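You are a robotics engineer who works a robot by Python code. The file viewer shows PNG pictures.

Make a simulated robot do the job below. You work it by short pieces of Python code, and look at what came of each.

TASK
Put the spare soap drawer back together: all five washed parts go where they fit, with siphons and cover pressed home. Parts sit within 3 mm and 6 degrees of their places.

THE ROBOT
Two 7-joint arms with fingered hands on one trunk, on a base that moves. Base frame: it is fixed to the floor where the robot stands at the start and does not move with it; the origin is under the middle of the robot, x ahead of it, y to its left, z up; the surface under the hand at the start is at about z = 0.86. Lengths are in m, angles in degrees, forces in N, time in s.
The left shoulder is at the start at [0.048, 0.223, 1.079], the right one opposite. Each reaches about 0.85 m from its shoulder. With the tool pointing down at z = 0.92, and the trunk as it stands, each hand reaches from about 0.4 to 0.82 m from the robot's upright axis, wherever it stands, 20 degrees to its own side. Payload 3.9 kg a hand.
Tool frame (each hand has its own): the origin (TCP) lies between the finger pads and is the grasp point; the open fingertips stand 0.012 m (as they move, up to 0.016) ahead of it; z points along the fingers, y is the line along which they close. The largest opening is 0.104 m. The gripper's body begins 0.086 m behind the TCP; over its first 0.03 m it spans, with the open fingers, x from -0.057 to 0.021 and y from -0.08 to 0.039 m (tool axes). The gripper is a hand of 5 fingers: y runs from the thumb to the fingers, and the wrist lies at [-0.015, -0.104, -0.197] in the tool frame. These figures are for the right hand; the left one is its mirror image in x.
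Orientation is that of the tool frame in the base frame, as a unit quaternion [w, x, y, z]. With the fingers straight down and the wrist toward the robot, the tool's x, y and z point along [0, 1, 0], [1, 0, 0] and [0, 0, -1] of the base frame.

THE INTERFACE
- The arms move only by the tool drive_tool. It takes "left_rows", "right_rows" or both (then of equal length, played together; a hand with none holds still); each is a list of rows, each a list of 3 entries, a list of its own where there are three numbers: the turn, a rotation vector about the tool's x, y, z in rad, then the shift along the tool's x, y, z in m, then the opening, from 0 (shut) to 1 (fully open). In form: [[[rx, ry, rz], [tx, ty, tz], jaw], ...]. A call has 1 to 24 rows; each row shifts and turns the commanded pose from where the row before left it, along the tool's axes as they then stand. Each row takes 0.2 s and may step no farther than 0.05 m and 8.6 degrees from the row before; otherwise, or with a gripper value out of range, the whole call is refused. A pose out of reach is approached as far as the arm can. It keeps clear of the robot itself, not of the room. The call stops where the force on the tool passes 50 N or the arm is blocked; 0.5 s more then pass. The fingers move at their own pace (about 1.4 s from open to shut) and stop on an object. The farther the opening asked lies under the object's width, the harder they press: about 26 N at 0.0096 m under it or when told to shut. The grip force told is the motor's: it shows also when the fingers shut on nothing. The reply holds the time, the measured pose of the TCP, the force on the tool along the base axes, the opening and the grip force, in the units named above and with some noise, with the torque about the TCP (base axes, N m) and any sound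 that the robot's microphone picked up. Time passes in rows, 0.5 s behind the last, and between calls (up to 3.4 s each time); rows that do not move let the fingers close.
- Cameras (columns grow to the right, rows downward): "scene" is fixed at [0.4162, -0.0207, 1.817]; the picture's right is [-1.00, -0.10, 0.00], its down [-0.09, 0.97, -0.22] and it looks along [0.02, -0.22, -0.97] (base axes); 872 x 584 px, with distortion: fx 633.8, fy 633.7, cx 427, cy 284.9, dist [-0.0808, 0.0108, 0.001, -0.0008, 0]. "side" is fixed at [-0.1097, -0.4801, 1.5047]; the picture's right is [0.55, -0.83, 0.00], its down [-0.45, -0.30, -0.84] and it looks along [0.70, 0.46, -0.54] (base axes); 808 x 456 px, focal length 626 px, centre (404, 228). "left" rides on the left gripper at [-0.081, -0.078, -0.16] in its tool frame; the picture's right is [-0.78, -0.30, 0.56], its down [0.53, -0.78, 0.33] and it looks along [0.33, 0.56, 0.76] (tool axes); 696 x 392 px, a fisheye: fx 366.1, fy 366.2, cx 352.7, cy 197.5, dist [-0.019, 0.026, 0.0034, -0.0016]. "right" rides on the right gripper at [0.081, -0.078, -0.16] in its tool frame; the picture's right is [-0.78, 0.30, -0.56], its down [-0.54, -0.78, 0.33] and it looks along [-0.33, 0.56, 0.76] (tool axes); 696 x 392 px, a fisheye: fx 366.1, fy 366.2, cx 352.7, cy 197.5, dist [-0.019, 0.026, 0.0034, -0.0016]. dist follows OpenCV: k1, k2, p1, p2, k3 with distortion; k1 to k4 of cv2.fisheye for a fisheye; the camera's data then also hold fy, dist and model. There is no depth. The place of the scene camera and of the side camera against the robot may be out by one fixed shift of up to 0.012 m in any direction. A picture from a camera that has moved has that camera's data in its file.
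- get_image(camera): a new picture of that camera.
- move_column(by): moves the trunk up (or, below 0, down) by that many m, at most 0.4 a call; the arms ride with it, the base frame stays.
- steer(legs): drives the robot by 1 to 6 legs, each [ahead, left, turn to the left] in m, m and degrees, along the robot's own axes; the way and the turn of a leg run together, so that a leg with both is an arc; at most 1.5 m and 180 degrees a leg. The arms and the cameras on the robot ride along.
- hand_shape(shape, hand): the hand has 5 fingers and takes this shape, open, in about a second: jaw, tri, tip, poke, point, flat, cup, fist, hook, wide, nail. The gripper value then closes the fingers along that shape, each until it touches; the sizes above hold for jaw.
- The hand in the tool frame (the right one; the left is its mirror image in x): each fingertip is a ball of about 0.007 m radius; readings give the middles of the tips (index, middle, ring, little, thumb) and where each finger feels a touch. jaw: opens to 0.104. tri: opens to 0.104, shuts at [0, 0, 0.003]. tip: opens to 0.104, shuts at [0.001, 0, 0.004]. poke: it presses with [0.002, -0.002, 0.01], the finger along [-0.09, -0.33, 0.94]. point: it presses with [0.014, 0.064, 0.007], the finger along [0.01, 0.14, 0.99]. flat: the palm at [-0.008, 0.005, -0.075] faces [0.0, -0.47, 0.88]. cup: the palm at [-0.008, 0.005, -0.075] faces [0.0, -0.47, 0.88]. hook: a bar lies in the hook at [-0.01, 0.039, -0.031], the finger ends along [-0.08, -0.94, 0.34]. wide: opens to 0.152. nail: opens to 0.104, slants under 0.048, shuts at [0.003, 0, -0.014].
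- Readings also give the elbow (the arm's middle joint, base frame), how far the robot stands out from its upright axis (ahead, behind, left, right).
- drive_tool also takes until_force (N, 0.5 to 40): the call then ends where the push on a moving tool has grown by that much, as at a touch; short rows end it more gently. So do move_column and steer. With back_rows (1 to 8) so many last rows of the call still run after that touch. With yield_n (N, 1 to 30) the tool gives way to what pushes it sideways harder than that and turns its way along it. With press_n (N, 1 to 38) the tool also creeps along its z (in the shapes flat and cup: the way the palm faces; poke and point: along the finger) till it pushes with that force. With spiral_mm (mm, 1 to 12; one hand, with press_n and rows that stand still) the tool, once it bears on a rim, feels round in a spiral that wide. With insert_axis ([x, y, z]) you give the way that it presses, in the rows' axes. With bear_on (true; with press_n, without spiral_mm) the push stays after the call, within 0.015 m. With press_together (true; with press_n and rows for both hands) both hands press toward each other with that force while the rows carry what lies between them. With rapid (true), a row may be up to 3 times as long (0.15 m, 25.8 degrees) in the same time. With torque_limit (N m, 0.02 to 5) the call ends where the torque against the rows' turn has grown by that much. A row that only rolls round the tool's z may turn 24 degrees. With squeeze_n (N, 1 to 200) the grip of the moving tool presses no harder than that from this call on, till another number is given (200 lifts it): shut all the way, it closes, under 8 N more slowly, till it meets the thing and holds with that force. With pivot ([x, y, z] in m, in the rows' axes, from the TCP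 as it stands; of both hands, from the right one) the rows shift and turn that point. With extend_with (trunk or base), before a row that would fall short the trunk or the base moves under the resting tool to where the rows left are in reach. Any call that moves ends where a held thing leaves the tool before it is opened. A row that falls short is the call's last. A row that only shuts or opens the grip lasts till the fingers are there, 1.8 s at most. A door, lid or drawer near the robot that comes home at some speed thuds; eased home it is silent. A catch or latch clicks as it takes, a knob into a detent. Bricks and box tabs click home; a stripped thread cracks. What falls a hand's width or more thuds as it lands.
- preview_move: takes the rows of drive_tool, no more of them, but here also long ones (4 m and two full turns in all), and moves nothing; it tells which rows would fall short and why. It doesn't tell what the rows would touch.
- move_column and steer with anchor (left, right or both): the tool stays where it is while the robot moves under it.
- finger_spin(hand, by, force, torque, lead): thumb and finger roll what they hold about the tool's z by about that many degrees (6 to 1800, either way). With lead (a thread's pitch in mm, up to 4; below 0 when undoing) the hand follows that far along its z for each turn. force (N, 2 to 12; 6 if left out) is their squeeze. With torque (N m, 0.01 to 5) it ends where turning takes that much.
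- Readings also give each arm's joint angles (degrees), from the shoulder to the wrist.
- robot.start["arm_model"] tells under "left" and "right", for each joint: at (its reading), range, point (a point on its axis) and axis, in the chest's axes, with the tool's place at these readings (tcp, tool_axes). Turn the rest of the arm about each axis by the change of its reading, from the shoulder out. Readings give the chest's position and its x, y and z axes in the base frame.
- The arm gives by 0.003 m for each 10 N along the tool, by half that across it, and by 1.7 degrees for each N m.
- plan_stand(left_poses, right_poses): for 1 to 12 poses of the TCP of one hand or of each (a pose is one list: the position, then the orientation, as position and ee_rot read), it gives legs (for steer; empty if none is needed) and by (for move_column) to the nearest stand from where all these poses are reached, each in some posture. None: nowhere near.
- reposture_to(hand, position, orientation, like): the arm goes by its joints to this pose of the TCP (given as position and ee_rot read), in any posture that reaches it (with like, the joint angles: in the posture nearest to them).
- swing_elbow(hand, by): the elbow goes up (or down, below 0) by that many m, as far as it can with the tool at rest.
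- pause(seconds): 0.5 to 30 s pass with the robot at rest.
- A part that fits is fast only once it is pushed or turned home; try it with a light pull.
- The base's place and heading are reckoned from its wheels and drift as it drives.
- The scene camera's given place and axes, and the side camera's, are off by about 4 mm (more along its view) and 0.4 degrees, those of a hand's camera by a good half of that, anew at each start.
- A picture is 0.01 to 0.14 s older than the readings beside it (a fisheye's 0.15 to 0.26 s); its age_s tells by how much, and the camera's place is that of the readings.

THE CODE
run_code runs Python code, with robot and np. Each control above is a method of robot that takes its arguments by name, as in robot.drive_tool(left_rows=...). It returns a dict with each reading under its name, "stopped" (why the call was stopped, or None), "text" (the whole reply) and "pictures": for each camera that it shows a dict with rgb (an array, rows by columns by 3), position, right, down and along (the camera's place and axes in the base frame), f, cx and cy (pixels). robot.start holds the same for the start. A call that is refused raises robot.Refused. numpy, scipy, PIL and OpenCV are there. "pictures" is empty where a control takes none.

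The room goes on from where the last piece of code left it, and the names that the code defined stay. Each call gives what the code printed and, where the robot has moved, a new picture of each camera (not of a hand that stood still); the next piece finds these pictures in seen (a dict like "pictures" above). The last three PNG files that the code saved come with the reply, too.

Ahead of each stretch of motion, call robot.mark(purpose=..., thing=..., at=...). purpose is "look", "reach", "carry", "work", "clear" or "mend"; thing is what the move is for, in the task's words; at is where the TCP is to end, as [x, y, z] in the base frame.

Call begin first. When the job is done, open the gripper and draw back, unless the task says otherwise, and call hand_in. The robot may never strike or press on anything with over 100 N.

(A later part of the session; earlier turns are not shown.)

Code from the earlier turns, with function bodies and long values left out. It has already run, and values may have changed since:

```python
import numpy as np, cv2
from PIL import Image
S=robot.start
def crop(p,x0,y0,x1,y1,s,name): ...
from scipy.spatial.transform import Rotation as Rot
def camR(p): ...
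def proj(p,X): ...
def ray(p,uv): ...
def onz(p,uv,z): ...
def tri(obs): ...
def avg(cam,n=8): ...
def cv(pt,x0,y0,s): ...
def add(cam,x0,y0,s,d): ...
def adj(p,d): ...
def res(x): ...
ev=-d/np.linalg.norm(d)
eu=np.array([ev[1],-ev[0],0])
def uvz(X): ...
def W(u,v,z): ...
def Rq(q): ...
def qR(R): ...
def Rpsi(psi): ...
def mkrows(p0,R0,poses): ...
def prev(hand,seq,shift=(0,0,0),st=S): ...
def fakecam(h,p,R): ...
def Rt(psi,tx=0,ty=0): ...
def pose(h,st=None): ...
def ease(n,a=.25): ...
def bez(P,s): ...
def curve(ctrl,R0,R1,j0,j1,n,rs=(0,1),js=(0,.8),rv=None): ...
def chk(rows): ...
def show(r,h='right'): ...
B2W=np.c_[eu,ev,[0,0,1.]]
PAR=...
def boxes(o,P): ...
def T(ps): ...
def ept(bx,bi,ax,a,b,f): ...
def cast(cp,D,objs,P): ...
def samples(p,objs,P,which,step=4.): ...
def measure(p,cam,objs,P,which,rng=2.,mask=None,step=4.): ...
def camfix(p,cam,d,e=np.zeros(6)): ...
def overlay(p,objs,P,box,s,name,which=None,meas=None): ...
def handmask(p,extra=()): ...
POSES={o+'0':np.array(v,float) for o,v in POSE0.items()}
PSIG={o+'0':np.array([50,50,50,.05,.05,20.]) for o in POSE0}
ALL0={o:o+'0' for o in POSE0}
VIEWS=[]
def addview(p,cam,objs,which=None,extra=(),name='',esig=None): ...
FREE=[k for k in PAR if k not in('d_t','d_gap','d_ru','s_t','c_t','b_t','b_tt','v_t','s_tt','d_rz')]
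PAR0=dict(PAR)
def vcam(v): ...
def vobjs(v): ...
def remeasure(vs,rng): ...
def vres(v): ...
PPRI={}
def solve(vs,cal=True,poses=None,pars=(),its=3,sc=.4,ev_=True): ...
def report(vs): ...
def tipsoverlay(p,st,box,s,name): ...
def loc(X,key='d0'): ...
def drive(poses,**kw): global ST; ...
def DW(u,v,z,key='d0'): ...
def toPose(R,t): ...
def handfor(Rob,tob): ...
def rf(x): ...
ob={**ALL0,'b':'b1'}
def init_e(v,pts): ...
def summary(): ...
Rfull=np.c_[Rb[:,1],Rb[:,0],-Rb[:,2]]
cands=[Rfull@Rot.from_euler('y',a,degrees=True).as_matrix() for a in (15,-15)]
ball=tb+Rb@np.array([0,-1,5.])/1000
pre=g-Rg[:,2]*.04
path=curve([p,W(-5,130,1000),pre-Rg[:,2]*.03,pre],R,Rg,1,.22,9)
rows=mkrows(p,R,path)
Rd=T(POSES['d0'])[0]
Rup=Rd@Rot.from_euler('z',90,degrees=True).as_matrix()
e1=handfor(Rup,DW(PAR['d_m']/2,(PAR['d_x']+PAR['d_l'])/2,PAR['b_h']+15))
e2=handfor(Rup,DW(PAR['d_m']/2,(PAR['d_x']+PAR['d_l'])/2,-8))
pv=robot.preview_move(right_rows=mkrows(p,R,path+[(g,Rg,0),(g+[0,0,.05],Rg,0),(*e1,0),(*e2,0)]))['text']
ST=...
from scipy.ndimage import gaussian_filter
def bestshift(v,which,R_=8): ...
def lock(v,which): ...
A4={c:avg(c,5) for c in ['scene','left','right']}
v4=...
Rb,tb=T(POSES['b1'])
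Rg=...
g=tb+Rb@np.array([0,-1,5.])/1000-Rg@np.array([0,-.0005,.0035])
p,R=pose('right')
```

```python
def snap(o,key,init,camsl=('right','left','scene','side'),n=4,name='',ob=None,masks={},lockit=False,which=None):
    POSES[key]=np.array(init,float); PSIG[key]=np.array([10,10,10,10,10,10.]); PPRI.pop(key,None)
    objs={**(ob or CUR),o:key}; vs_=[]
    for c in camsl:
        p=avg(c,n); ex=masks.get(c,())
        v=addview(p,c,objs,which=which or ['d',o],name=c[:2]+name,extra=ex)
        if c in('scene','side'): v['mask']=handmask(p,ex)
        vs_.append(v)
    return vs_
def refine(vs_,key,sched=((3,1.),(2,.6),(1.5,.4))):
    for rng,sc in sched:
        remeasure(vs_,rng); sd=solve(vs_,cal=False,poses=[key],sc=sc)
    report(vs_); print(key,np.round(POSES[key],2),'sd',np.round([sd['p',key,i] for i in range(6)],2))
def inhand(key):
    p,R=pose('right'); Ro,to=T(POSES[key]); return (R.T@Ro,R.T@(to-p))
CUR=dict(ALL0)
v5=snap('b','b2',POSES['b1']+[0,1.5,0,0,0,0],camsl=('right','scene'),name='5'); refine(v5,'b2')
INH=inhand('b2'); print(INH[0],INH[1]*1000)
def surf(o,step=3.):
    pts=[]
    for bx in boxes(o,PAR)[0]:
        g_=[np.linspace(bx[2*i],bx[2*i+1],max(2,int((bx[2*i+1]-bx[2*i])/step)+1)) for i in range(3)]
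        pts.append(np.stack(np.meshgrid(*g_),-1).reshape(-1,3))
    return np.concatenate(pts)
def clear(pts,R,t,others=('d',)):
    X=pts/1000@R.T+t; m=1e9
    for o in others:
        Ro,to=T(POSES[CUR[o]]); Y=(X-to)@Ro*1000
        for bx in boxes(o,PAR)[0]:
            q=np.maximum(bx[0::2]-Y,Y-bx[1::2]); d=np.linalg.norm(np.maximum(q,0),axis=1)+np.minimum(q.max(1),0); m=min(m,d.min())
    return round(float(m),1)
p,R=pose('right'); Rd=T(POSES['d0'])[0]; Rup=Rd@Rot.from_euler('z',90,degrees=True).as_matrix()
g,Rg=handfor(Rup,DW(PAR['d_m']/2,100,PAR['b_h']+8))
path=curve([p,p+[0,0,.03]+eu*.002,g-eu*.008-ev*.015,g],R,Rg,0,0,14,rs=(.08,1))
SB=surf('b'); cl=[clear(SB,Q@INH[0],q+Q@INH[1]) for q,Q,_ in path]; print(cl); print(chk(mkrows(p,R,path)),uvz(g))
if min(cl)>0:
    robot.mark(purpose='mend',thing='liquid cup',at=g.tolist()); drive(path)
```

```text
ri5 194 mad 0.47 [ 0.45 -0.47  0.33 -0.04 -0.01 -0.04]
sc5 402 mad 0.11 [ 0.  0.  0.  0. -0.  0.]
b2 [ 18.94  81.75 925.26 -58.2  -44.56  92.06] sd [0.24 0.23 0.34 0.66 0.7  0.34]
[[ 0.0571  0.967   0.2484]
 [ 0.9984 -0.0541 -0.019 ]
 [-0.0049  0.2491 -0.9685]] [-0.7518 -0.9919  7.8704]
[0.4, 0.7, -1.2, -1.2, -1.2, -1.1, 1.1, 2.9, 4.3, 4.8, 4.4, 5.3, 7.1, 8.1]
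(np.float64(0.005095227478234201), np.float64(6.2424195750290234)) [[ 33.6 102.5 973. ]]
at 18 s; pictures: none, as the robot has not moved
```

```python
SB=surf('b',4.); best=[]
for du in (-.006,-.003,0,.004):
  for dz in (.02,.035):
    for du2 in (-.02,-.012,-.004):
      for r0 in (0,.12,.25):
        pa=curve([p,p+[0,0,dz]+eu*du,g+eu*du2-ev*.015,g],R,Rg,0,0,14,rs=(r0,1))
        cl=[clear(SB,Q@INH[0],q+Q@INH[1]) for q,Q,_ in pa]; best.append((np.sum(np.minimum(cl,3)),du,dz,du2,r0,cl,pa))
best.sort(key=lambda b:-b[0])
for b in best[:4]: print(b[:6])
path=best[0][6]; print(chk(mkrows(p,R,path)))
if min(best[0][5])>0 and chk(mkrows(p,R,path))[1]<8.6:
    robot.mark(purpose='mend',thing='liquid cup',at=g.tolist()); drive(path)
```

```text
(np.float64(33.3), 0.004, 0.02, -0.004, 0.25, [0.6, 1.2, 2.4, 3.8, 2.0, 0.1, 3.5, 6.3, 8.2, 8.7, 7.4, 5.8, 7.0, 8.1])
(np.float64(30.7), 0.004, 0.02, -0.012, 0.25, [0.6, 1.2, 2.0, 3.1, 0.8, -0.4, 2.5, 5.2, 6.2, 6.3, 5.6, 5.0, 6.9, 8.1])
(np.float64(30.4), 0.004, 0.035, -0.004, 0.25, [0.5, 0.9, 1.6, 2.6, 0.3, 0.5, 3.1, 6.3, 7.9, 8.2, 7.4, 5.9, 7.0, 8.1])
(np.float64(28.3), 0.004, 0.035, -0.012, 0.25, [0.5, 0.8, 1.4, 2.2, -0.5, 0.2, 2.7, 4.8, 6.1, 6.4, 5.2, 5.1, 6.9, 8.1])
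(np.float64(0.004919976931250672), np.float64(7.657368012035601))
t 21.1 stopped None
right uvz [ 34.1 101.5 975.2] psi 69.46 z axis [-0.2356  0.0692 -0.9694] F [-0.4, 0.3, -0.8] T [-0.02, -0.01, -0.01] w 0.0029 grip 5.6
 tips [[-0.0001, 0.0066, 0.0042], [-0.0093, -0.0017, -0.0588], [-0.0251, -0.0053, -0.0658], [-0.0371, -0.0051, -0.0715], [-0.0007, -0.0081, 0.003]] 
 joints [96.0, 18.9, -70.6, 68.7, 105.3, -76.8, -15.4] chest [0.0103, 0.0014, 1.0841] base [-0.0008, 0.0001, -0.1]
 > right_touch: [[0.0011, 0.0007, 0.0032], -, -, -, [0.0014, -0.0046, 0.0032]]
 > right joints allow a turn about the tool's z of: [150.0, -50.0]
at 21 s; pictures: scene, right, side
```

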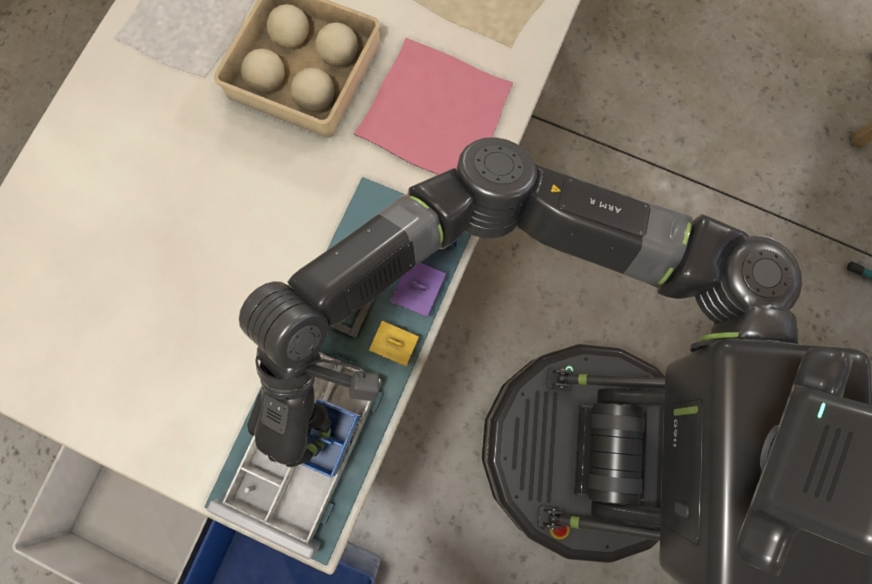

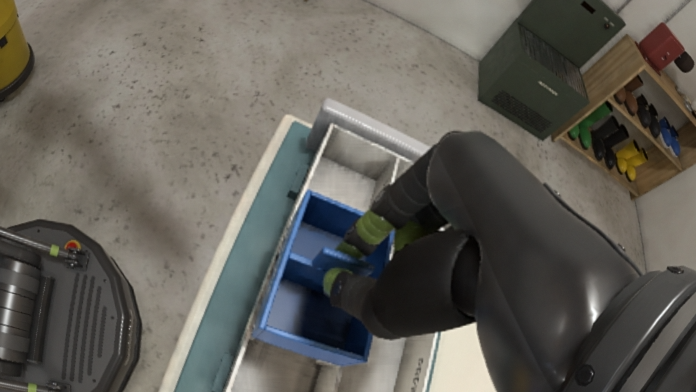

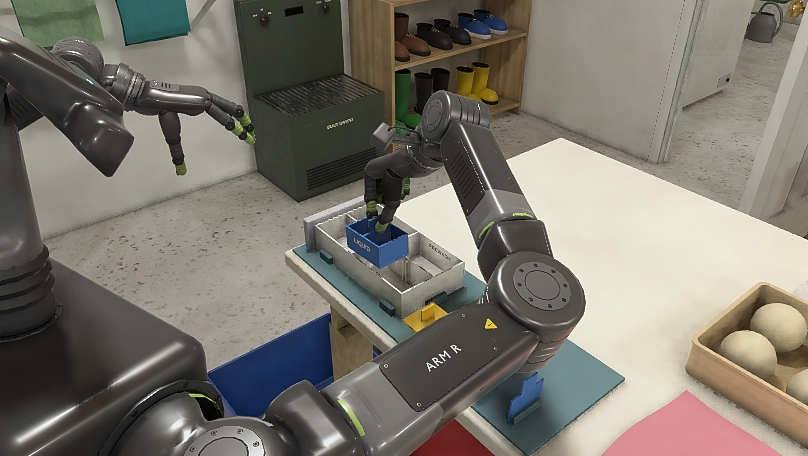

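```python
def predpose():
    p,R=pose('right'); return toPose(R@INH[0],p+R@INH[1])
def hullmask(cam,o_pts):
    return cv2.convexHull(np.round(o_pts).astype(np.int32))[:,0].tolist()
v6=snap('b','b3',predpose(),name='6'); print(np.round(POSES['b3'],2))
refine(v6,'b3',((4,1.5),(3,1.),(2,.6),(1.5,.4)))
I2=inhand('b3'); print(I2[0],I2[1]*1000, np.degrees(Rot.from_matrix(I2[0]@INH[0].T).as_rotvec())); print(B2W.T@T(POSES['b3'])[0])
def ov(vs_,boxes_=None):
    outs=[]
    for v in vs_:
        p=vcam(v); o=v['which'][-1]; c=proj(p,T(POSES[v['objs'][o]])[1])[0]; h={'right':115,'left':70,'scene':50,'side':50}[v['cam']]
        H,Wd=p['rgb'].shape[:2]; x0=int(np.clip(c[0]-h,0,Wd-2*h)); y0=int(np.clip(c[1]-h,0,H-2*h))
        overlay(p,vobjs(v),PAR,(x0,y0,x0+2*h,y0+2*h),800/(2*h),'t.png',which=v['which']); outs.append(cv2.resize(np.array(Image.open('t.png')),(800,800)))
    import os; os.remove('t.png')
    while len(outs)%2: outs.append(np.zeros_like(outs[0]))
    Image.fromarray(np.vstack([np.hstack(outs[i:i+2]) for i in range(0,len(outs),2)])).save('a.png')
ov(v6)
```

```text
[ 32.84 100.44 967.4   -0.15  -0.18  90.22]
ri6 365 mad 0.32 [-0.59 -0.03  0.01  0.    0.09  0.05]
le6 304 mad 0.26 [-0.11  0.17 -0.1   0.03 -0.    0.  ]
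sc6 245 mad 0.11 [ 0.  0.  0.  0. -0.  0.]
si6 238 mad 0.13 [ 0. -0.  0.  0. -0. -0.]
b3 [ 30.19 101.27 966.81  -3.17  -0.06  91.01] sd [0.13 0.15 0.21 0.26 0.28 0.14]
[[ 0.0615  0.9576  0.2813]
 [ 0.9976 -0.0682  0.0139]
 [ 0.0324  0.2798 -0.9595]] [ 1.7053 -0.286   9.0897] [ 2.0275 -1.9561 -0.2813]
[[-0.0173 -0.9992 -0.0361]
 [ 0.9992 -0.0185  0.0341]
 [-0.0348 -0.0355  0.9988]]
at 21 s; pictures: a.png
```

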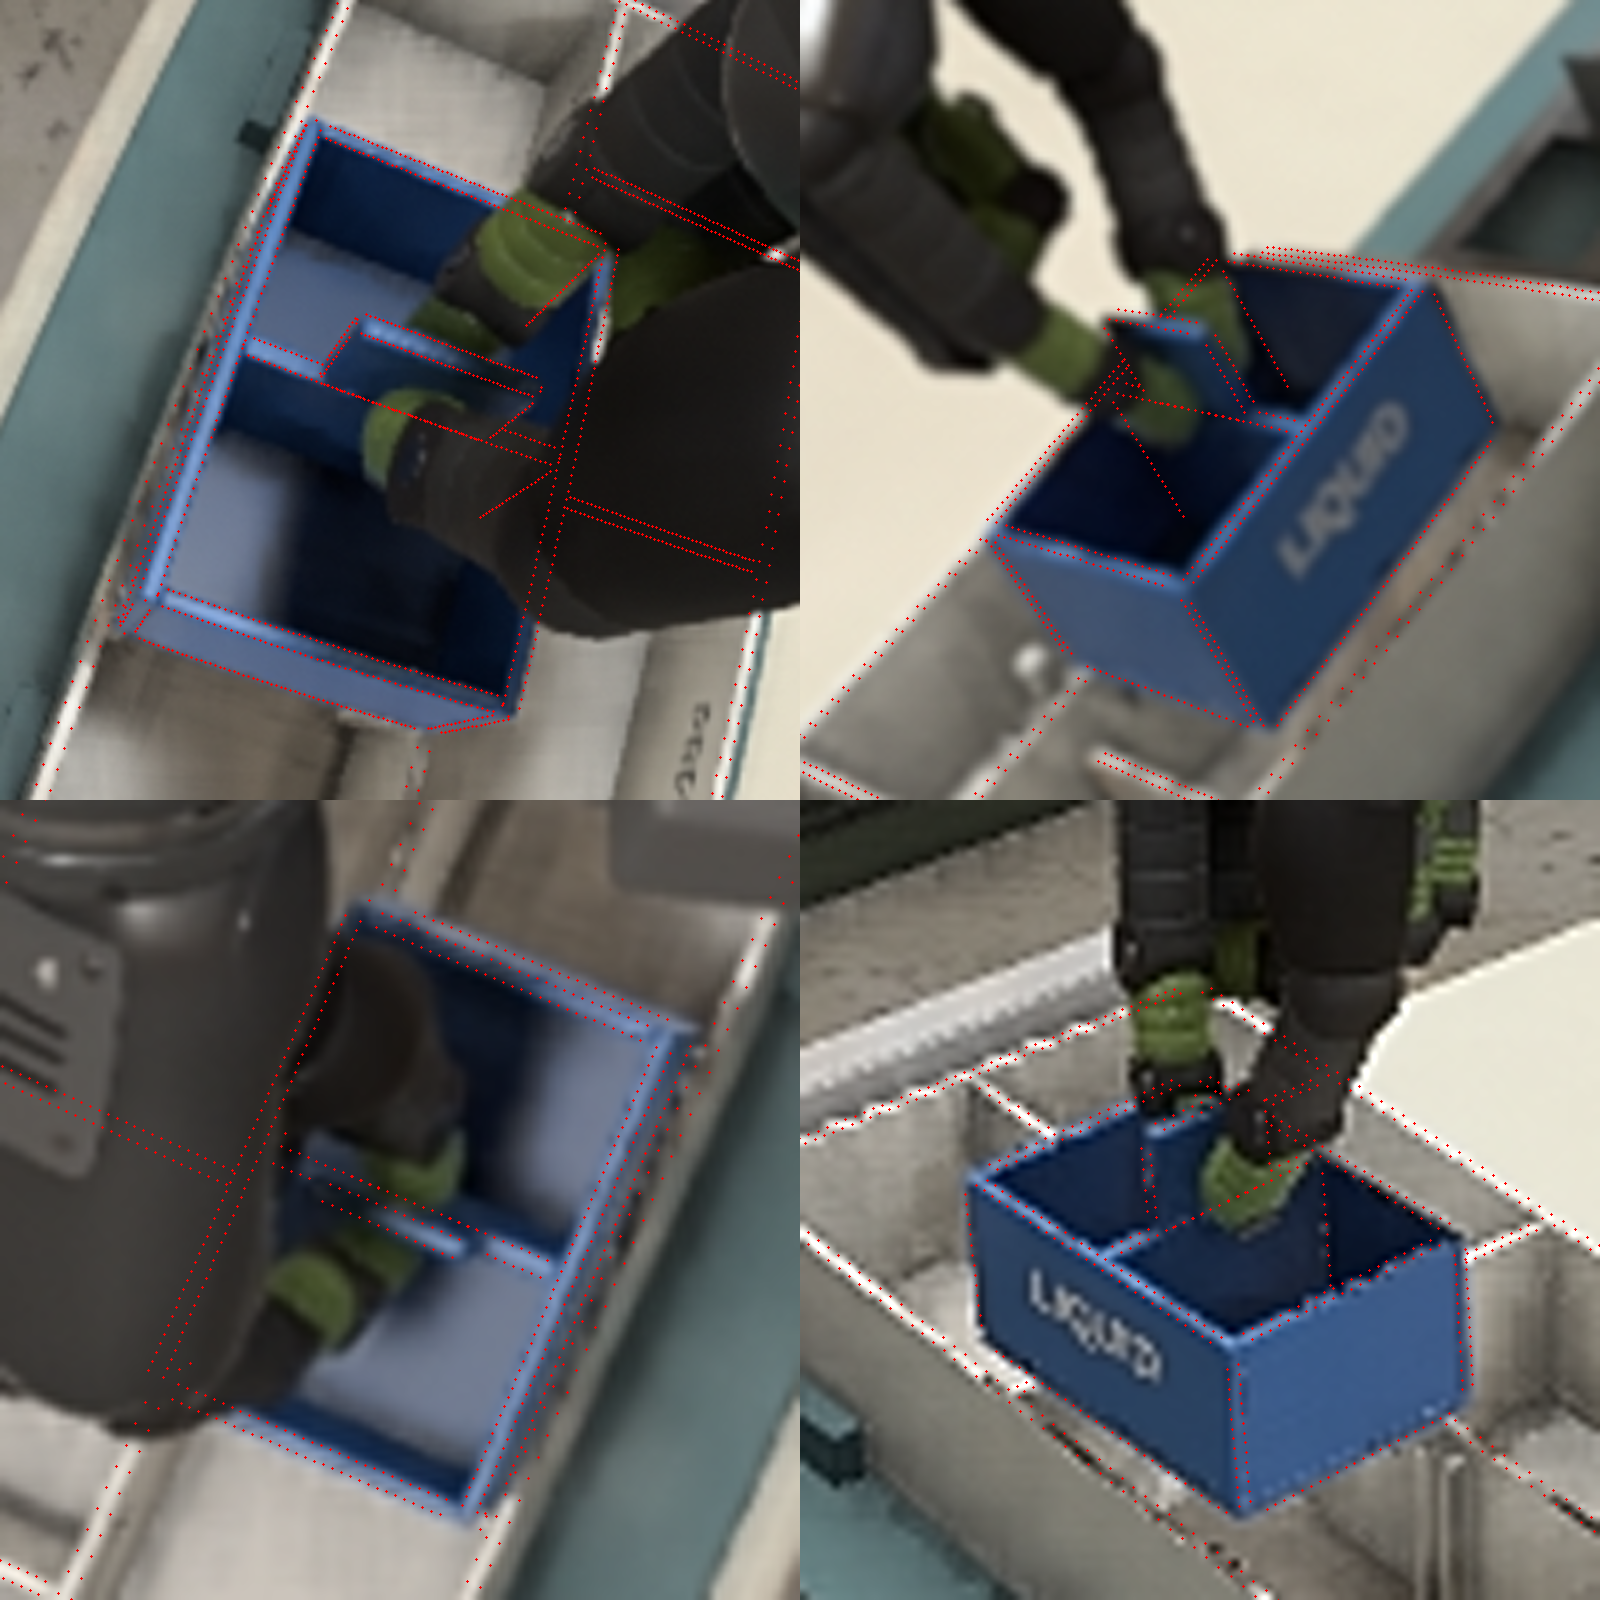

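```python
INH=I2; p,R=pose('right')
BAY=(PAR['d_m']/2,(PAR['d_x']+PAR['d_l'])/2)
g,Rg=handfor(Rup,DW(BAY[0],BAY[1],PAR['b_h']+4))
path=curve([p,p+ev*.04+[0,0,.004],g+[0,0,.008]-ev*.004,g],R,Rg,0,0,7,rs=(0,.7))
print([clear(SB,Q@INH[0],q+Q@INH[1]) for q,Q,_ in path])
robot.mark(purpose='carry',thing='liquid cup',at=(g-[0,0,.052]).tolist()); drive(path)
v7=snap('b','b4',predpose(),name='7'); print(np.round(POSES['b4'],2))
refine(v7,'b4',((3,1.),(2,.6),(1.5,.4)))
def rel(key):
    Rd,td=T(POSES['d0']); Ro,to=T(POSES[key]); print(key,'in drawer frame',np.round((to-td)@Rd*1000,2),'\n',Rd.T@Ro)
I2=inhand('b4'); print(I2[1]*1000, np.degrees(Rot.from_matrix(I2[0]@INH[0].T).as_rotvec())); rel('b4'); print(BAY); ov(v7)
```

```text
[8.1, 9.7, 10.7, 11.2, 10.5, 7.7, 3.6]
t 23.0 stopped None
right uvz [ 36.3 194.7 966.1] psi 68.34 z axis [-0.2582  0.1156 -0.9592] F [0.1, 0.1, -0.6] T [-0.02, -0.04, -0.02] w 0.0029 grip 6.0
 tips [[-0.0001, 0.0066, 0.0042], [-0.0093, -0.0017, -0.0588], [-0.0251, -0.0053, -0.0658], [-0.0371, -0.0051, -0.0715], [-0.0007, -0.0081, 0.003]] 
 joints [97.4, 2.2, -70.8, 47.3, 105.1, -74.5, -20.0] chest [0.0101, 0.0027, 1.0827] base [-0.0008, 0.0001, -0.1]
 > right_touch: [[0.0008, 0.0009, 0.0035], -, -, -, [0.0011, -0.0025, 0.0025]]
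 > right joints allow a turn about the tool's z of: [110.0, -20.0]
[ 32.14 194.79 957.86   0.02   0.11  89.9 ]
ri7 244 mad 0.40 [-0.43  0.23 -0.25  0.02  0.07 -0.  ]
le7 309 mad 0.27 [-0.08  0.07 -0.31  0.04  0.04  0.02]
sc7 177 mad 0.27 [-0.  0. -0.  0.  0.  0.]
si7 211 mad 0.25 [-0.  0.  0.  0. -0.  0.]
b4 [ 31.36 194.91 959.96   0.67   0.82  90.36] sd [0.15 0.16 0.24 0.28 0.33 0.14]
[ 3.0485 -0.2003  7.2997] [ 0.2203  0.8693 -0.3975]
b4 in drawer frame [ 30.68 193.49  42.19] 
 [[-0.0048 -0.9999  0.0162]
 [ 1.     -0.0048  0.0015]
 [-0.0014  0.0163  0.9999]]
(np.float64(31.517608130542254), np.float64(192.1159206807376))
at 23 s; pictures: scene, right, side, a.png
```

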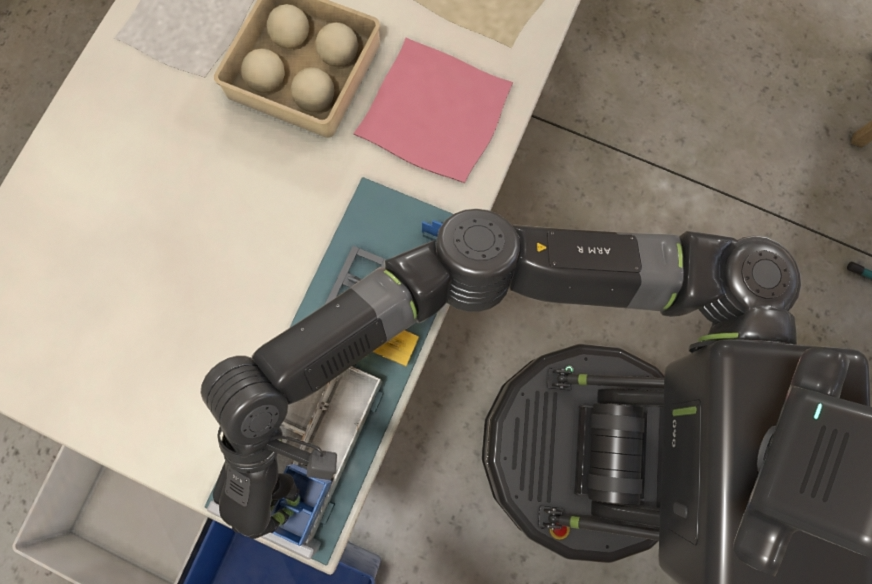

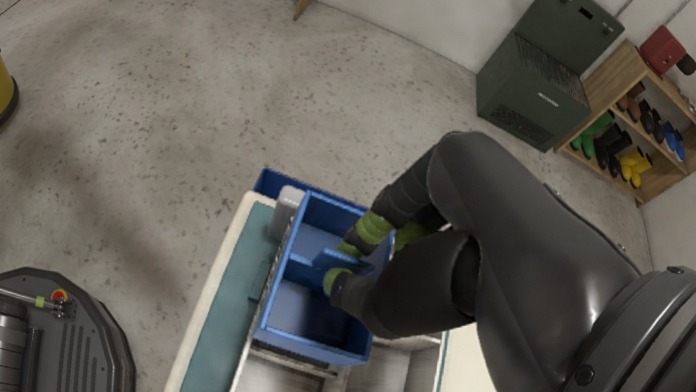

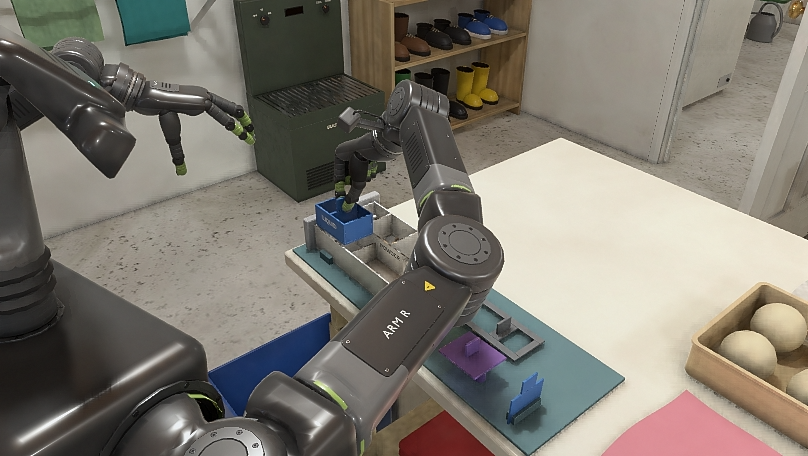

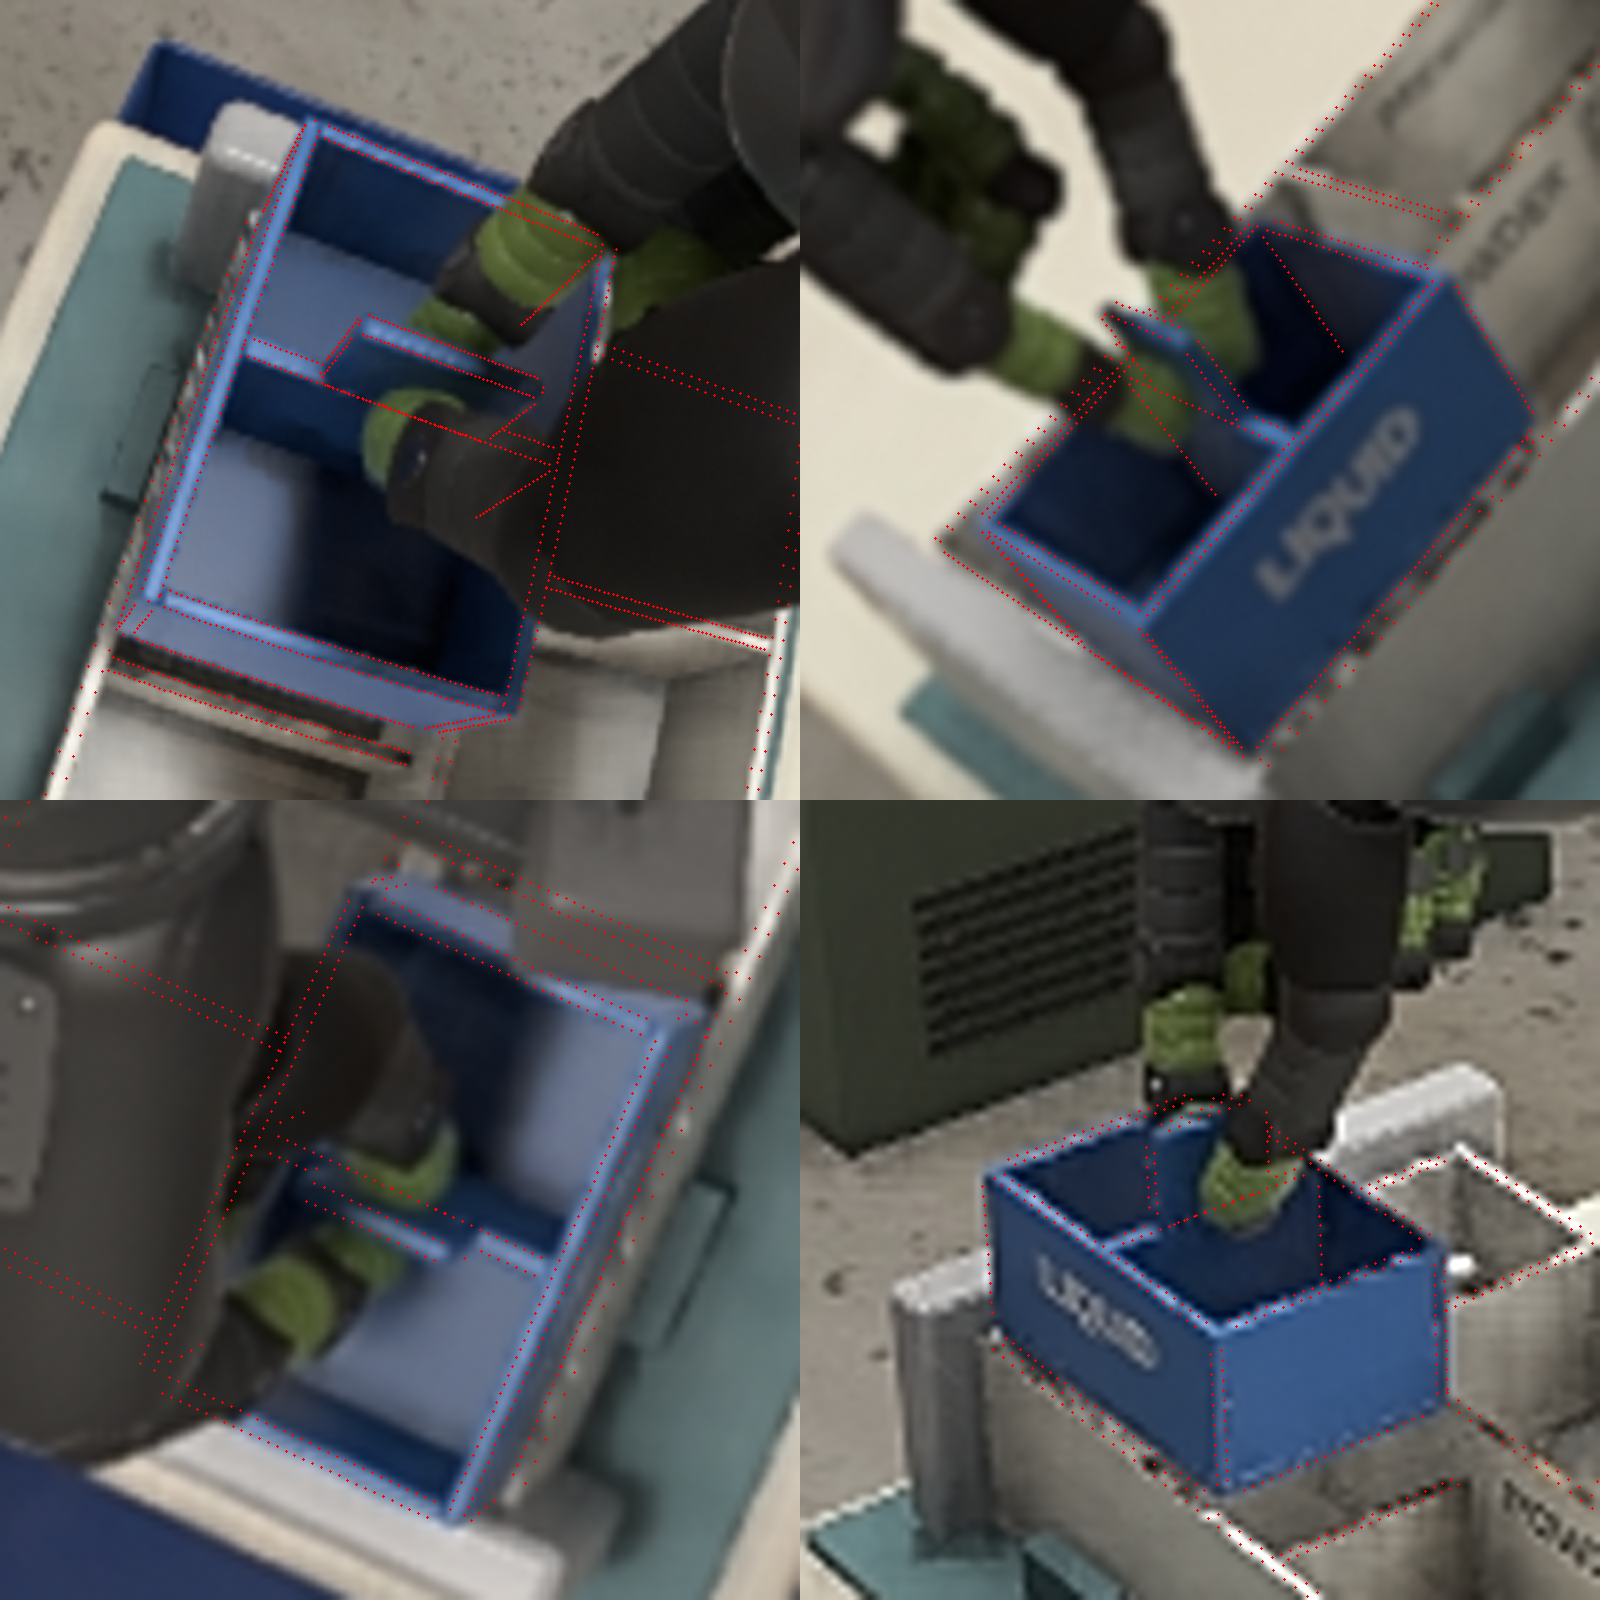

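```python
pc=S['pictures']['right']; p0,R0=pose('right',S)
RC=R0.T@camR(pc).T; TC=R0.T@(pc['position']-p0); print(RC,TC)
def hand_from_cam(pc):
    R=camR(pc).T@RC.T; return pc['position']-R@TC,R
for nm,pc in [('reply',ST['pictures'].get('right')),('seen',seen.get('right')),('avg',v7[0]['p'])]:
    if pc: q,Q=hand_from_cam(pc); print(nm,uvz(q),Q[:,2])
print('reading',uvz(pose('right')[0]),pose('right')[1][:,2])
for i in range(4):
    r=robot.get_image(camera='right'); q,Q=hand_from_cam(r['pictures']['right']); print(uvz(q),Q[:,2],r['text'])
q,Q=hand_from_cam(v6[0]['p']); print('v6',uvz(q),Q[:,2]); q,Q=hand_from_cam(v5[0]['p']); print('v5',uvz(q),Q[:,2])
```

```text
[[-0.7749 -0.536  -0.335 ]
 [ 0.2954 -0.7756  0.5578]
 [-0.5588  0.3333  0.7594]] [ 0.0813 -0.0788 -0.1591]
seen [[ 35.8 195.5 967.2]] [-0.2597  0.1147 -0.9589]
avg [[ 35.8 195.5 967.2]] [-0.2597  0.1147 -0.9589]
reading [[ 36.3 194.7 966.1]] [-0.2582  0.1156 -0.9592]
[[ 35.8 195.5 967.2]] [-0.2597  0.1147 -0.9589] taken
[[ 35.8 195.5 967.2]] [-0.2597  0.1147 -0.9589] taken
[[ 35.8 195.5 967.2]] [-0.2597  0.1147 -0.9589] taken
[[ 35.8 195.5 967.2]] [-0.2597  0.1147 -0.9589] taken
v6 [[ 34.6 102.5 973.7]] [-0.2373  0.0675 -0.9691]
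v5 [[ 13.1  83.8 931.6]] [ 0.7119 -0.3046 -0.6327]
at 23 s; pictures: none, as the robot has not moved
```

```python
for v in VIEWS:
    if v['cam']=='right': print(v['name'],uvz(hand_from_cam(v['p'])[0]))
def pose(h,st=None):
    if h=='right' and st is None: return hand_from_cam(robot.get_image(camera='right')['pictures']['right'])
    st=st or ST; return np.array(st[h+'_position'],float),Rq(st[h+'_ee_rot'])
INH=inhand('b4'); print(INH[1]*1000)
p,R=pose('right'); Rd=T(POSES['d0'])[0]
g1,Rg=handfor(Rup,DW(BAY[0],BAY[1],PAR['b_h']+2)); g2,_=handfor(Rup,DW(BAY[0],BAY[1],-11))
print(uvz(p),uvz(g1),uvz(g2))
path=[(g1,Rg,0)]+[(g1+(g2-g1)*f,Rg,0) for f in [.04,.1,.2,.3,.4,.5,.6,.7,.8,.88,.94,1]]
robot.mark(purpose='carry',thing='liquid cup',at=g2.tolist()); drive(path,until_force=3)
print(uvz(pose('right')[0]),predpose())
```

```text
r0 [[ -20.2 -357.6 1193.2]]
r1 [[ 101.4 -233.8  965.1]]
r2 [[ 102.2 -234.3  924.6]]
r3 [[ 32.4 194.8 989.7]]
r4 [[-19.1  86.2 957.7]]
ri5 [[ 13.1  83.8 931.6]]
ri6 [[ 34.6 102.5 973.7]]
ri7 [[ 35.8 195.5 967.2]]
[ 2.1784 -0.9435  8.2134]
[[ 35.8 195.5 967.2]] [[ 36.5 194.1 966.5]] [[ 36.5 194.  914.1]]
t 25.1 stopped stopped in row 8 (right hand): the force on the tool changed by as much as was asked; the commanded pose now lies on the row's line, as far along as the tool got
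right uvz [ 37.3 193.1 948. ] psi 67.69 z axis [-0.2386  0.1115 -0.9647] F [0.2, 0.9, 0.1] T [-0.02, 0.02, 0.01] w 0.0016 grip 6.4
 tips [[0.0007, 0.007, 0.0041], [-0.0093, -0.0017, -0.0588], [-0.0253, -0.0038, -0.0658], [-0.0371, -0.0051, -0.0715], [-0.0007, -0.0081, 0.003]] 
 joints [95.8, 3.6, -72.6, 50.0, 104.4, -71.8, -19.6] chest [0.009, 0.0021, 1.0841] base [-0.0008, 0.0001, -0.1]
 > right_touch: [[0.001, 0.0021, 0.0037], -, -, -, [0.001, -0.0019, 0.0026]]
 > right joints allow a turn about the tool's z of: [110.0, -20.0]
 > stopped in row 8 (right hand): the force on the tool changed by as much as was asked; the commanded pose now lies on the row's line, as far along as the tool got
[[ 38.3 194.3 948.1]] [ 33.96   193.723  940.7716  -0.4126   0.0227  89.8388]
at 25 s; pictures: scene, right, side
```

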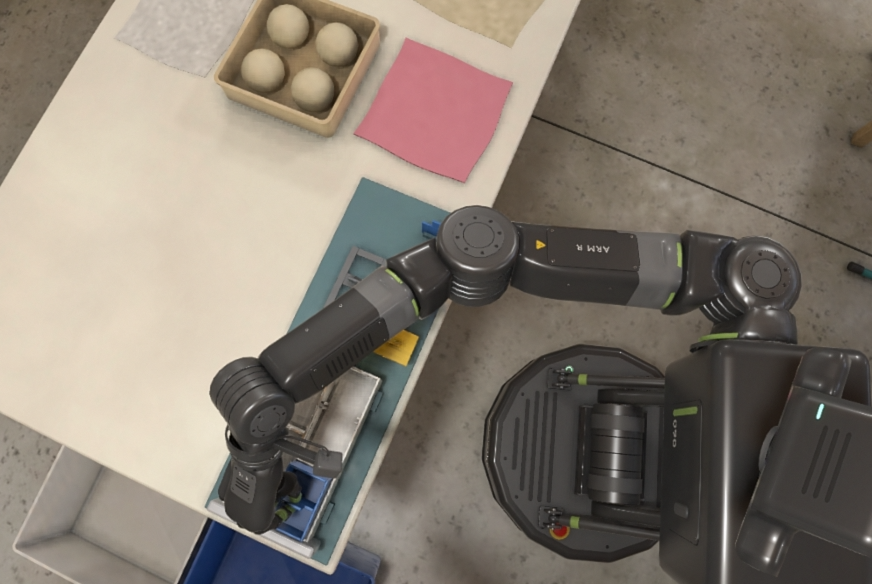

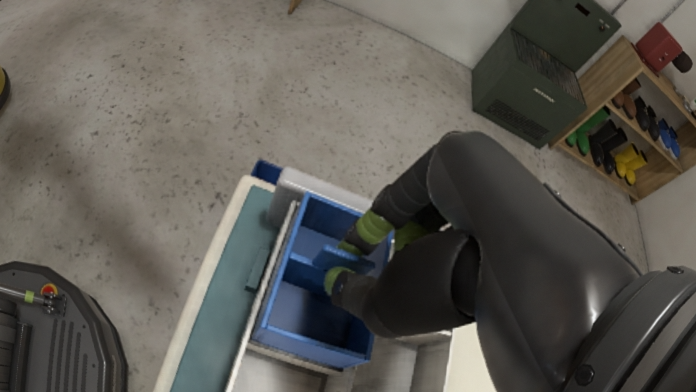

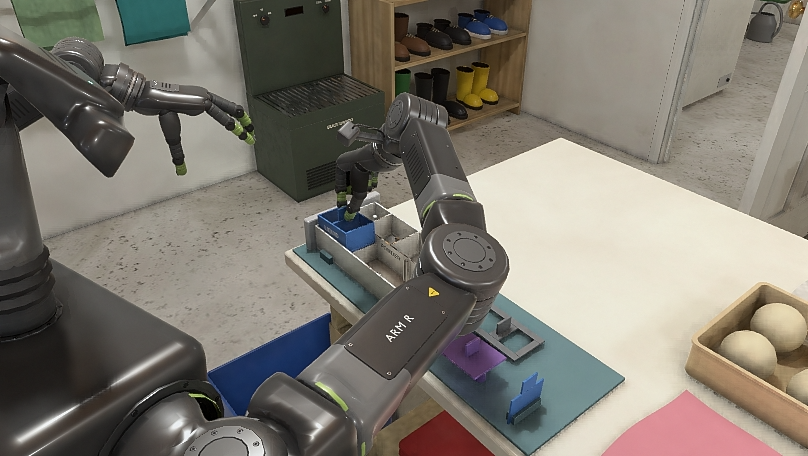

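```python
v8=snap('b','b5',predpose()+[0,0,1,0,0,0],name='8')
refine(v8,'b5',((3,1.),(2,.6),(1.5,.4))); rel('b5')
I2=inhand('b5'); print(I2[1]*1000, np.degrees(Rot.from_matrix(I2[0]@INH[0].T).as_rotvec()))
def corners(key,pts):
    Ro,to=T(POSES[key]); print(loc(np.array(pts)/1000@Ro.T+to))
w,l,h=PAR['b_w']/2,PAR['b_l']/2,PAR['b_h']
corners('b5',[(a*w,b*l,-h) for a in(-1,1) for b in(-1,1)]); print(PAR['d_x']+1.25,PAR['d_l']-1.25,PAR['d_m']-1.25,PAR['d_xz'])
ov(v8); crop(v8[0]['p'],230,300,390,392,9,'b.png')
```

```text
ri8 342 mad 0.33 [-0.76  0.49 -0.32  0.05  0.07  0.01]
le8 288 mad 0.25 [-0.08  0.41 -0.34  0.08  0.04  0.04]
sc8 166 mad 0.28 [-0.  0. -0.  0.  0.  0.]
si8 199 mad 0.24 [-0.  0. -0.  0.  0.  0.]
b5 [ 33.67 194.44 940.05  -0.44   4.71  90.24] sd [0.11 0.13 0.25 0.24 0.25 0.13]
b5 in drawer frame [ 33.   193.02  22.28] 
 [[-0.0048 -0.9989  0.047 ]
 [ 0.9984 -0.0021  0.0569]
 [-0.0567  0.0472  0.9973]]
[ 2.3156 -0.2583  9.0102] [3.2146 2.7315 0.4579]
[[ 60.3 148.7 -16. ]
 [  2.4 148.6 -13.3]
 [ 59.9 233.  -20.8]
 [  2.  232.9 -18.1]]
148.7601020294267 235.47173933204846 61.78521626108451 -14.346171451905784
at 25 s; pictures: a.png, b.png
```

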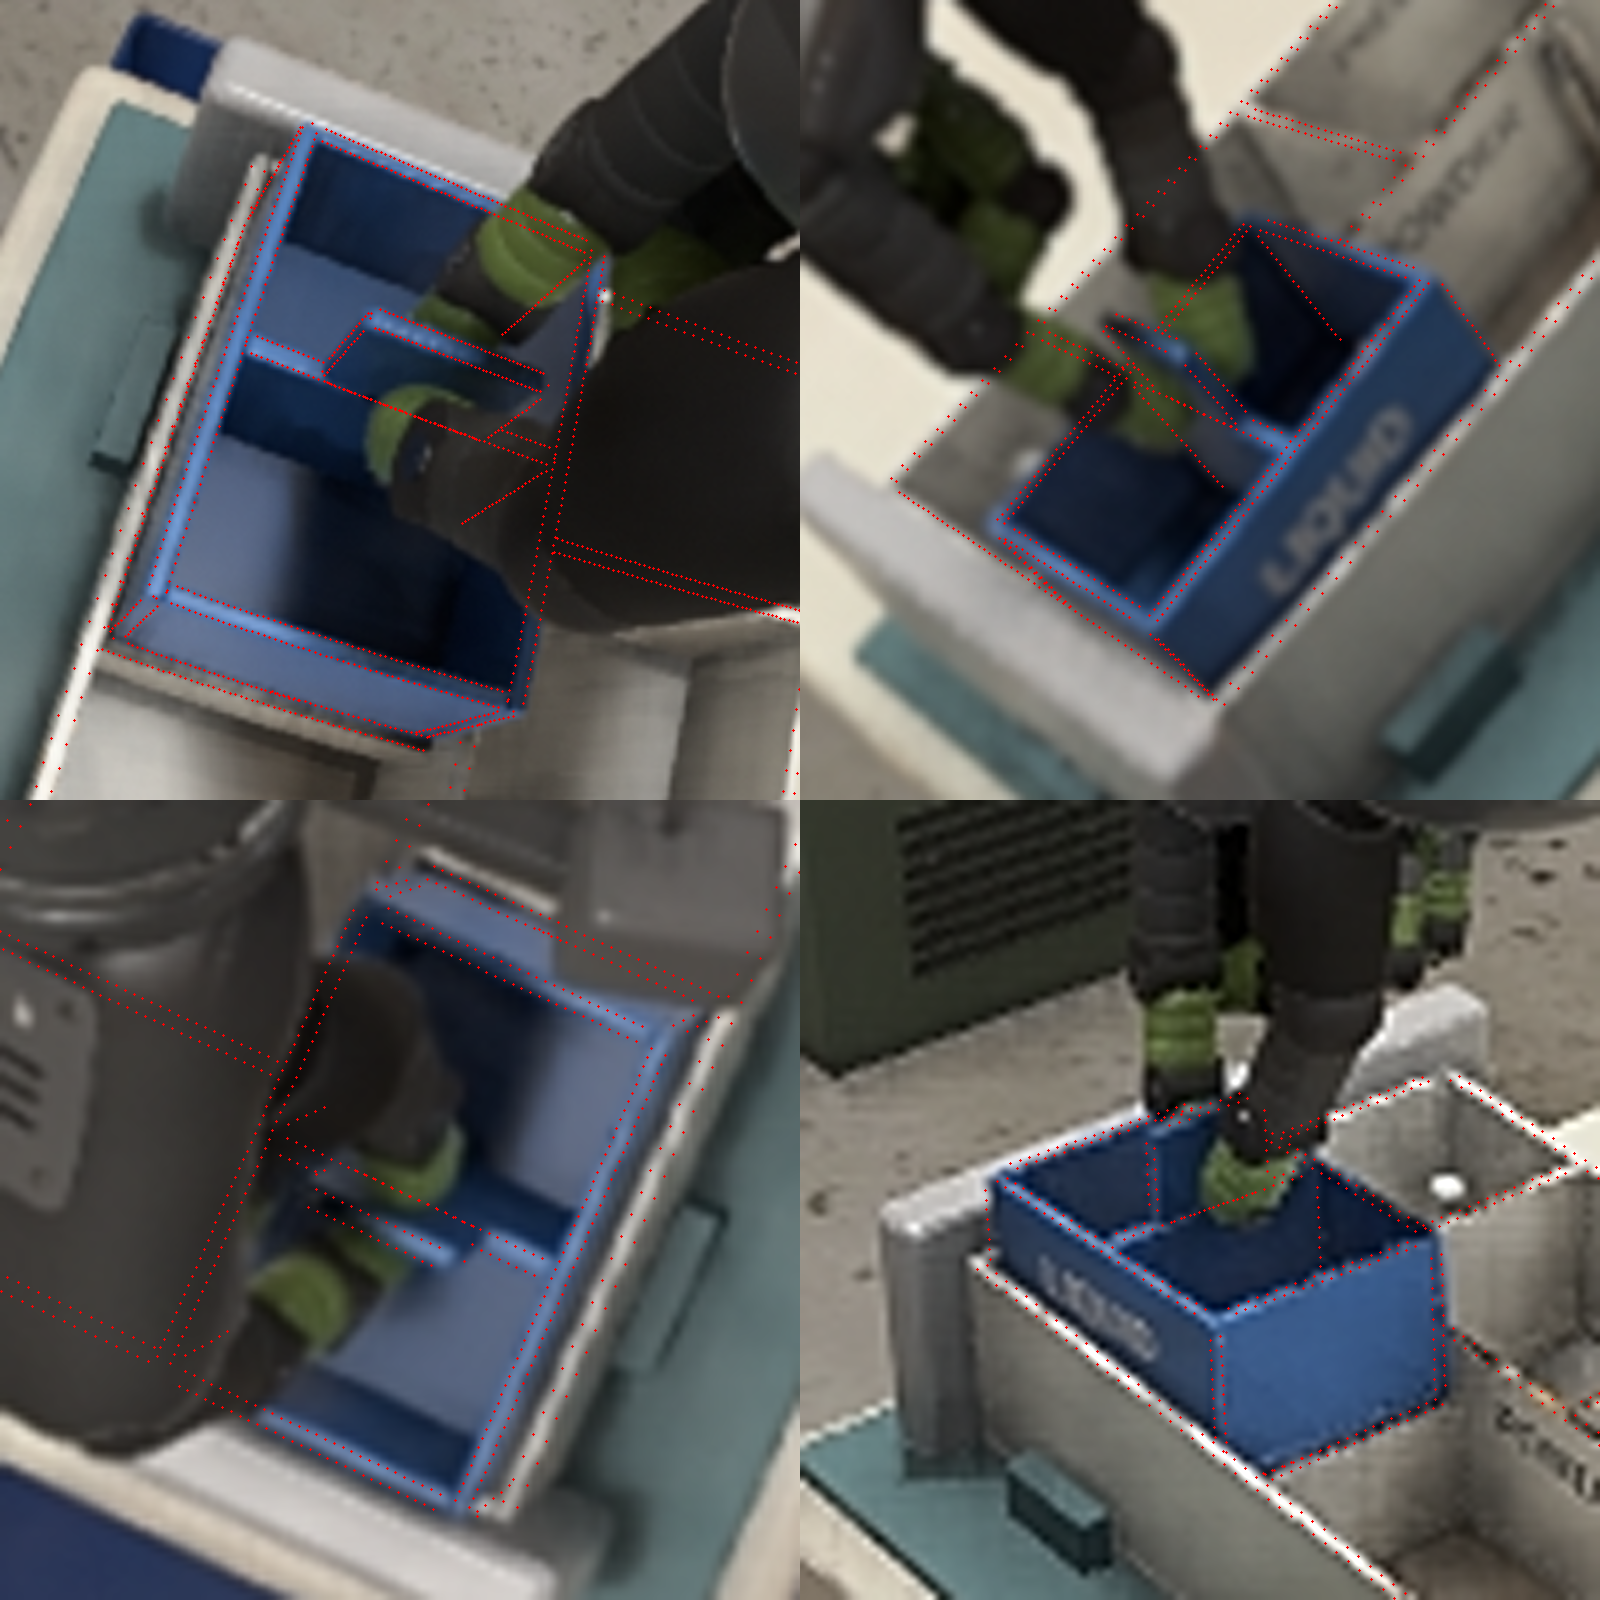

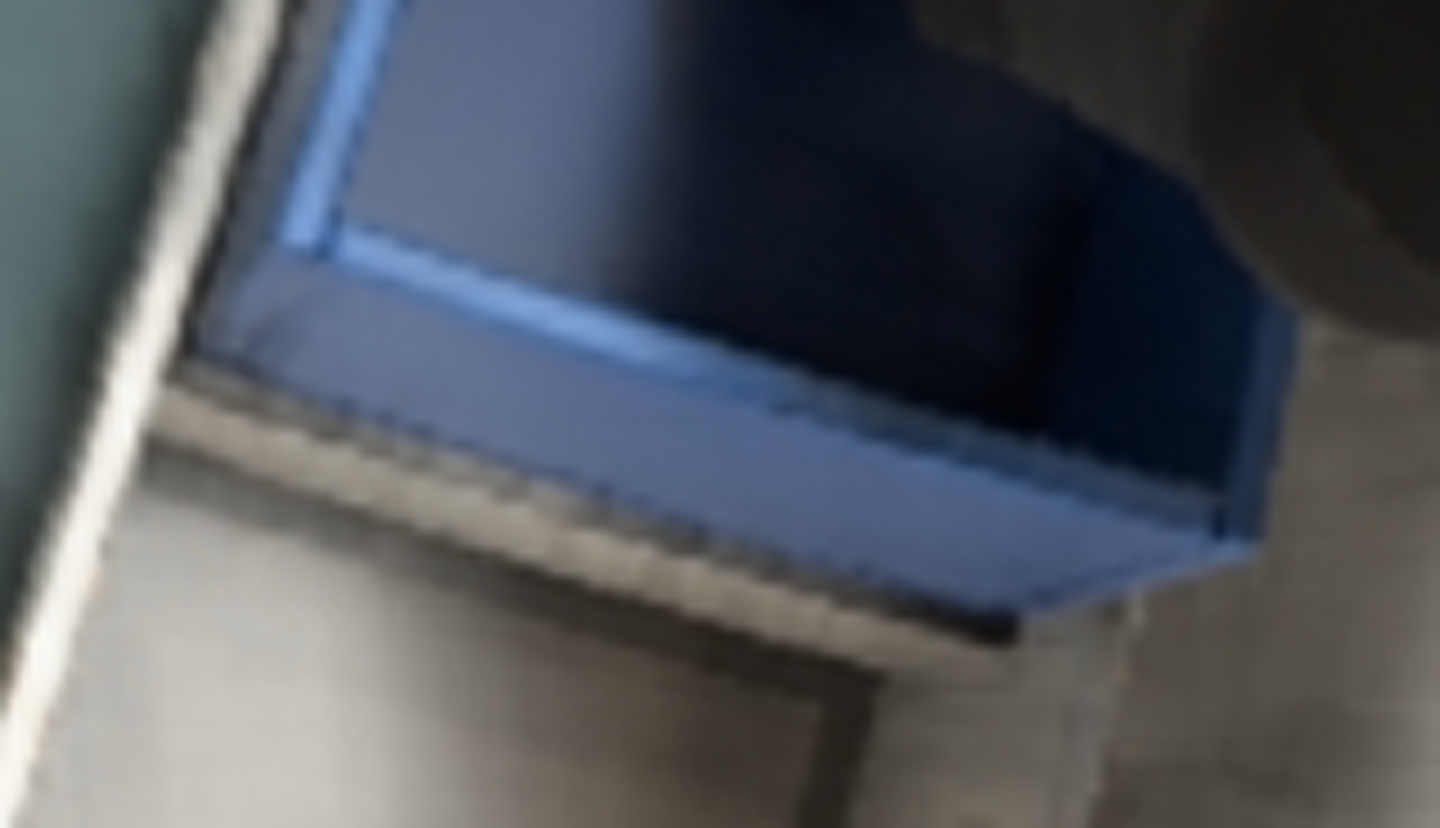

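```python
p,R=pose('right')
dR=Rot.from_matrix(I2[0]@INH[0].T).as_rotvec()
INH=(Rot.from_rotvec(dR*.7).as_matrix()@INH[0],I2[1])
g1,Rg=handfor(Rup,DW(BAY[0],BAY[1]+.5,24)); g2,_=handfor(Rup,DW(BAY[0],BAY[1]+.3,-11))
print(uvz(p),uvz(g1),uvz(g2))
path=[(g1,Rg,0),(g1,Rg,0)]+[(g1+(g2-g1)*f,Rg,0) for f in [.08,.2,.35,.5,.65,.8,.9,1]]
robot.mark(purpose='carry',thing='liquid cup',at=g2.tolist()); drive(path,until_force=4)
print(uvz(pose('right')[0]),predpose())
```

```text
[[ 38.3 194.3 948.1]] [[ 36.5 193.5 950. ]] [[ 36.5 193.3 915. ]]
t 26.6 stopped stopped in row 5 (right hand): the force on the tool changed by as much as was asked; the commanded pose now lies on the row's line, as far along as the tool got
right uvz [ 35.9 192.5 947. ] psi 67.92 z axis [-0.2019  0.1377 -0.9697] F [-0.5, 2.5, 0.4] T [0.03, 0.0, 0.0] w 0.0015 grip 5.7
 tips [[0.0007, 0.007, 0.0041], [-0.0093, -0.0017, -0.0588], [-0.0253, -0.0038, -0.0658], [-0.0371, -0.0051, -0.0715], [-0.0007, -0.0072, 0.0019]] 
 joints [94.5, 6.1, -72.0, 55.0, 103.1, -68.8, -18.6] chest [0.009, 0.0022, 1.0841] base [-0.0008, 0.0001, -0.1]
 > right_touch: [[0.0012, 0.0024, 0.0031], -, -, -, [0.0002, -0.001, 0.003]]
 > right joints allow a turn about the tool's z of: [120.0, -30.0]
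 > stopped in row 5 (right hand): the force on the tool changed by as much as was asked; the commanded pose now lies on the row's line, as far along as the tool got
[[ 36.7 191.7 946.9]] [ 32.3472 192.2669 938.723    0.2978   0.3082  90.1567]
at 27 s; pictures: scene, side
```

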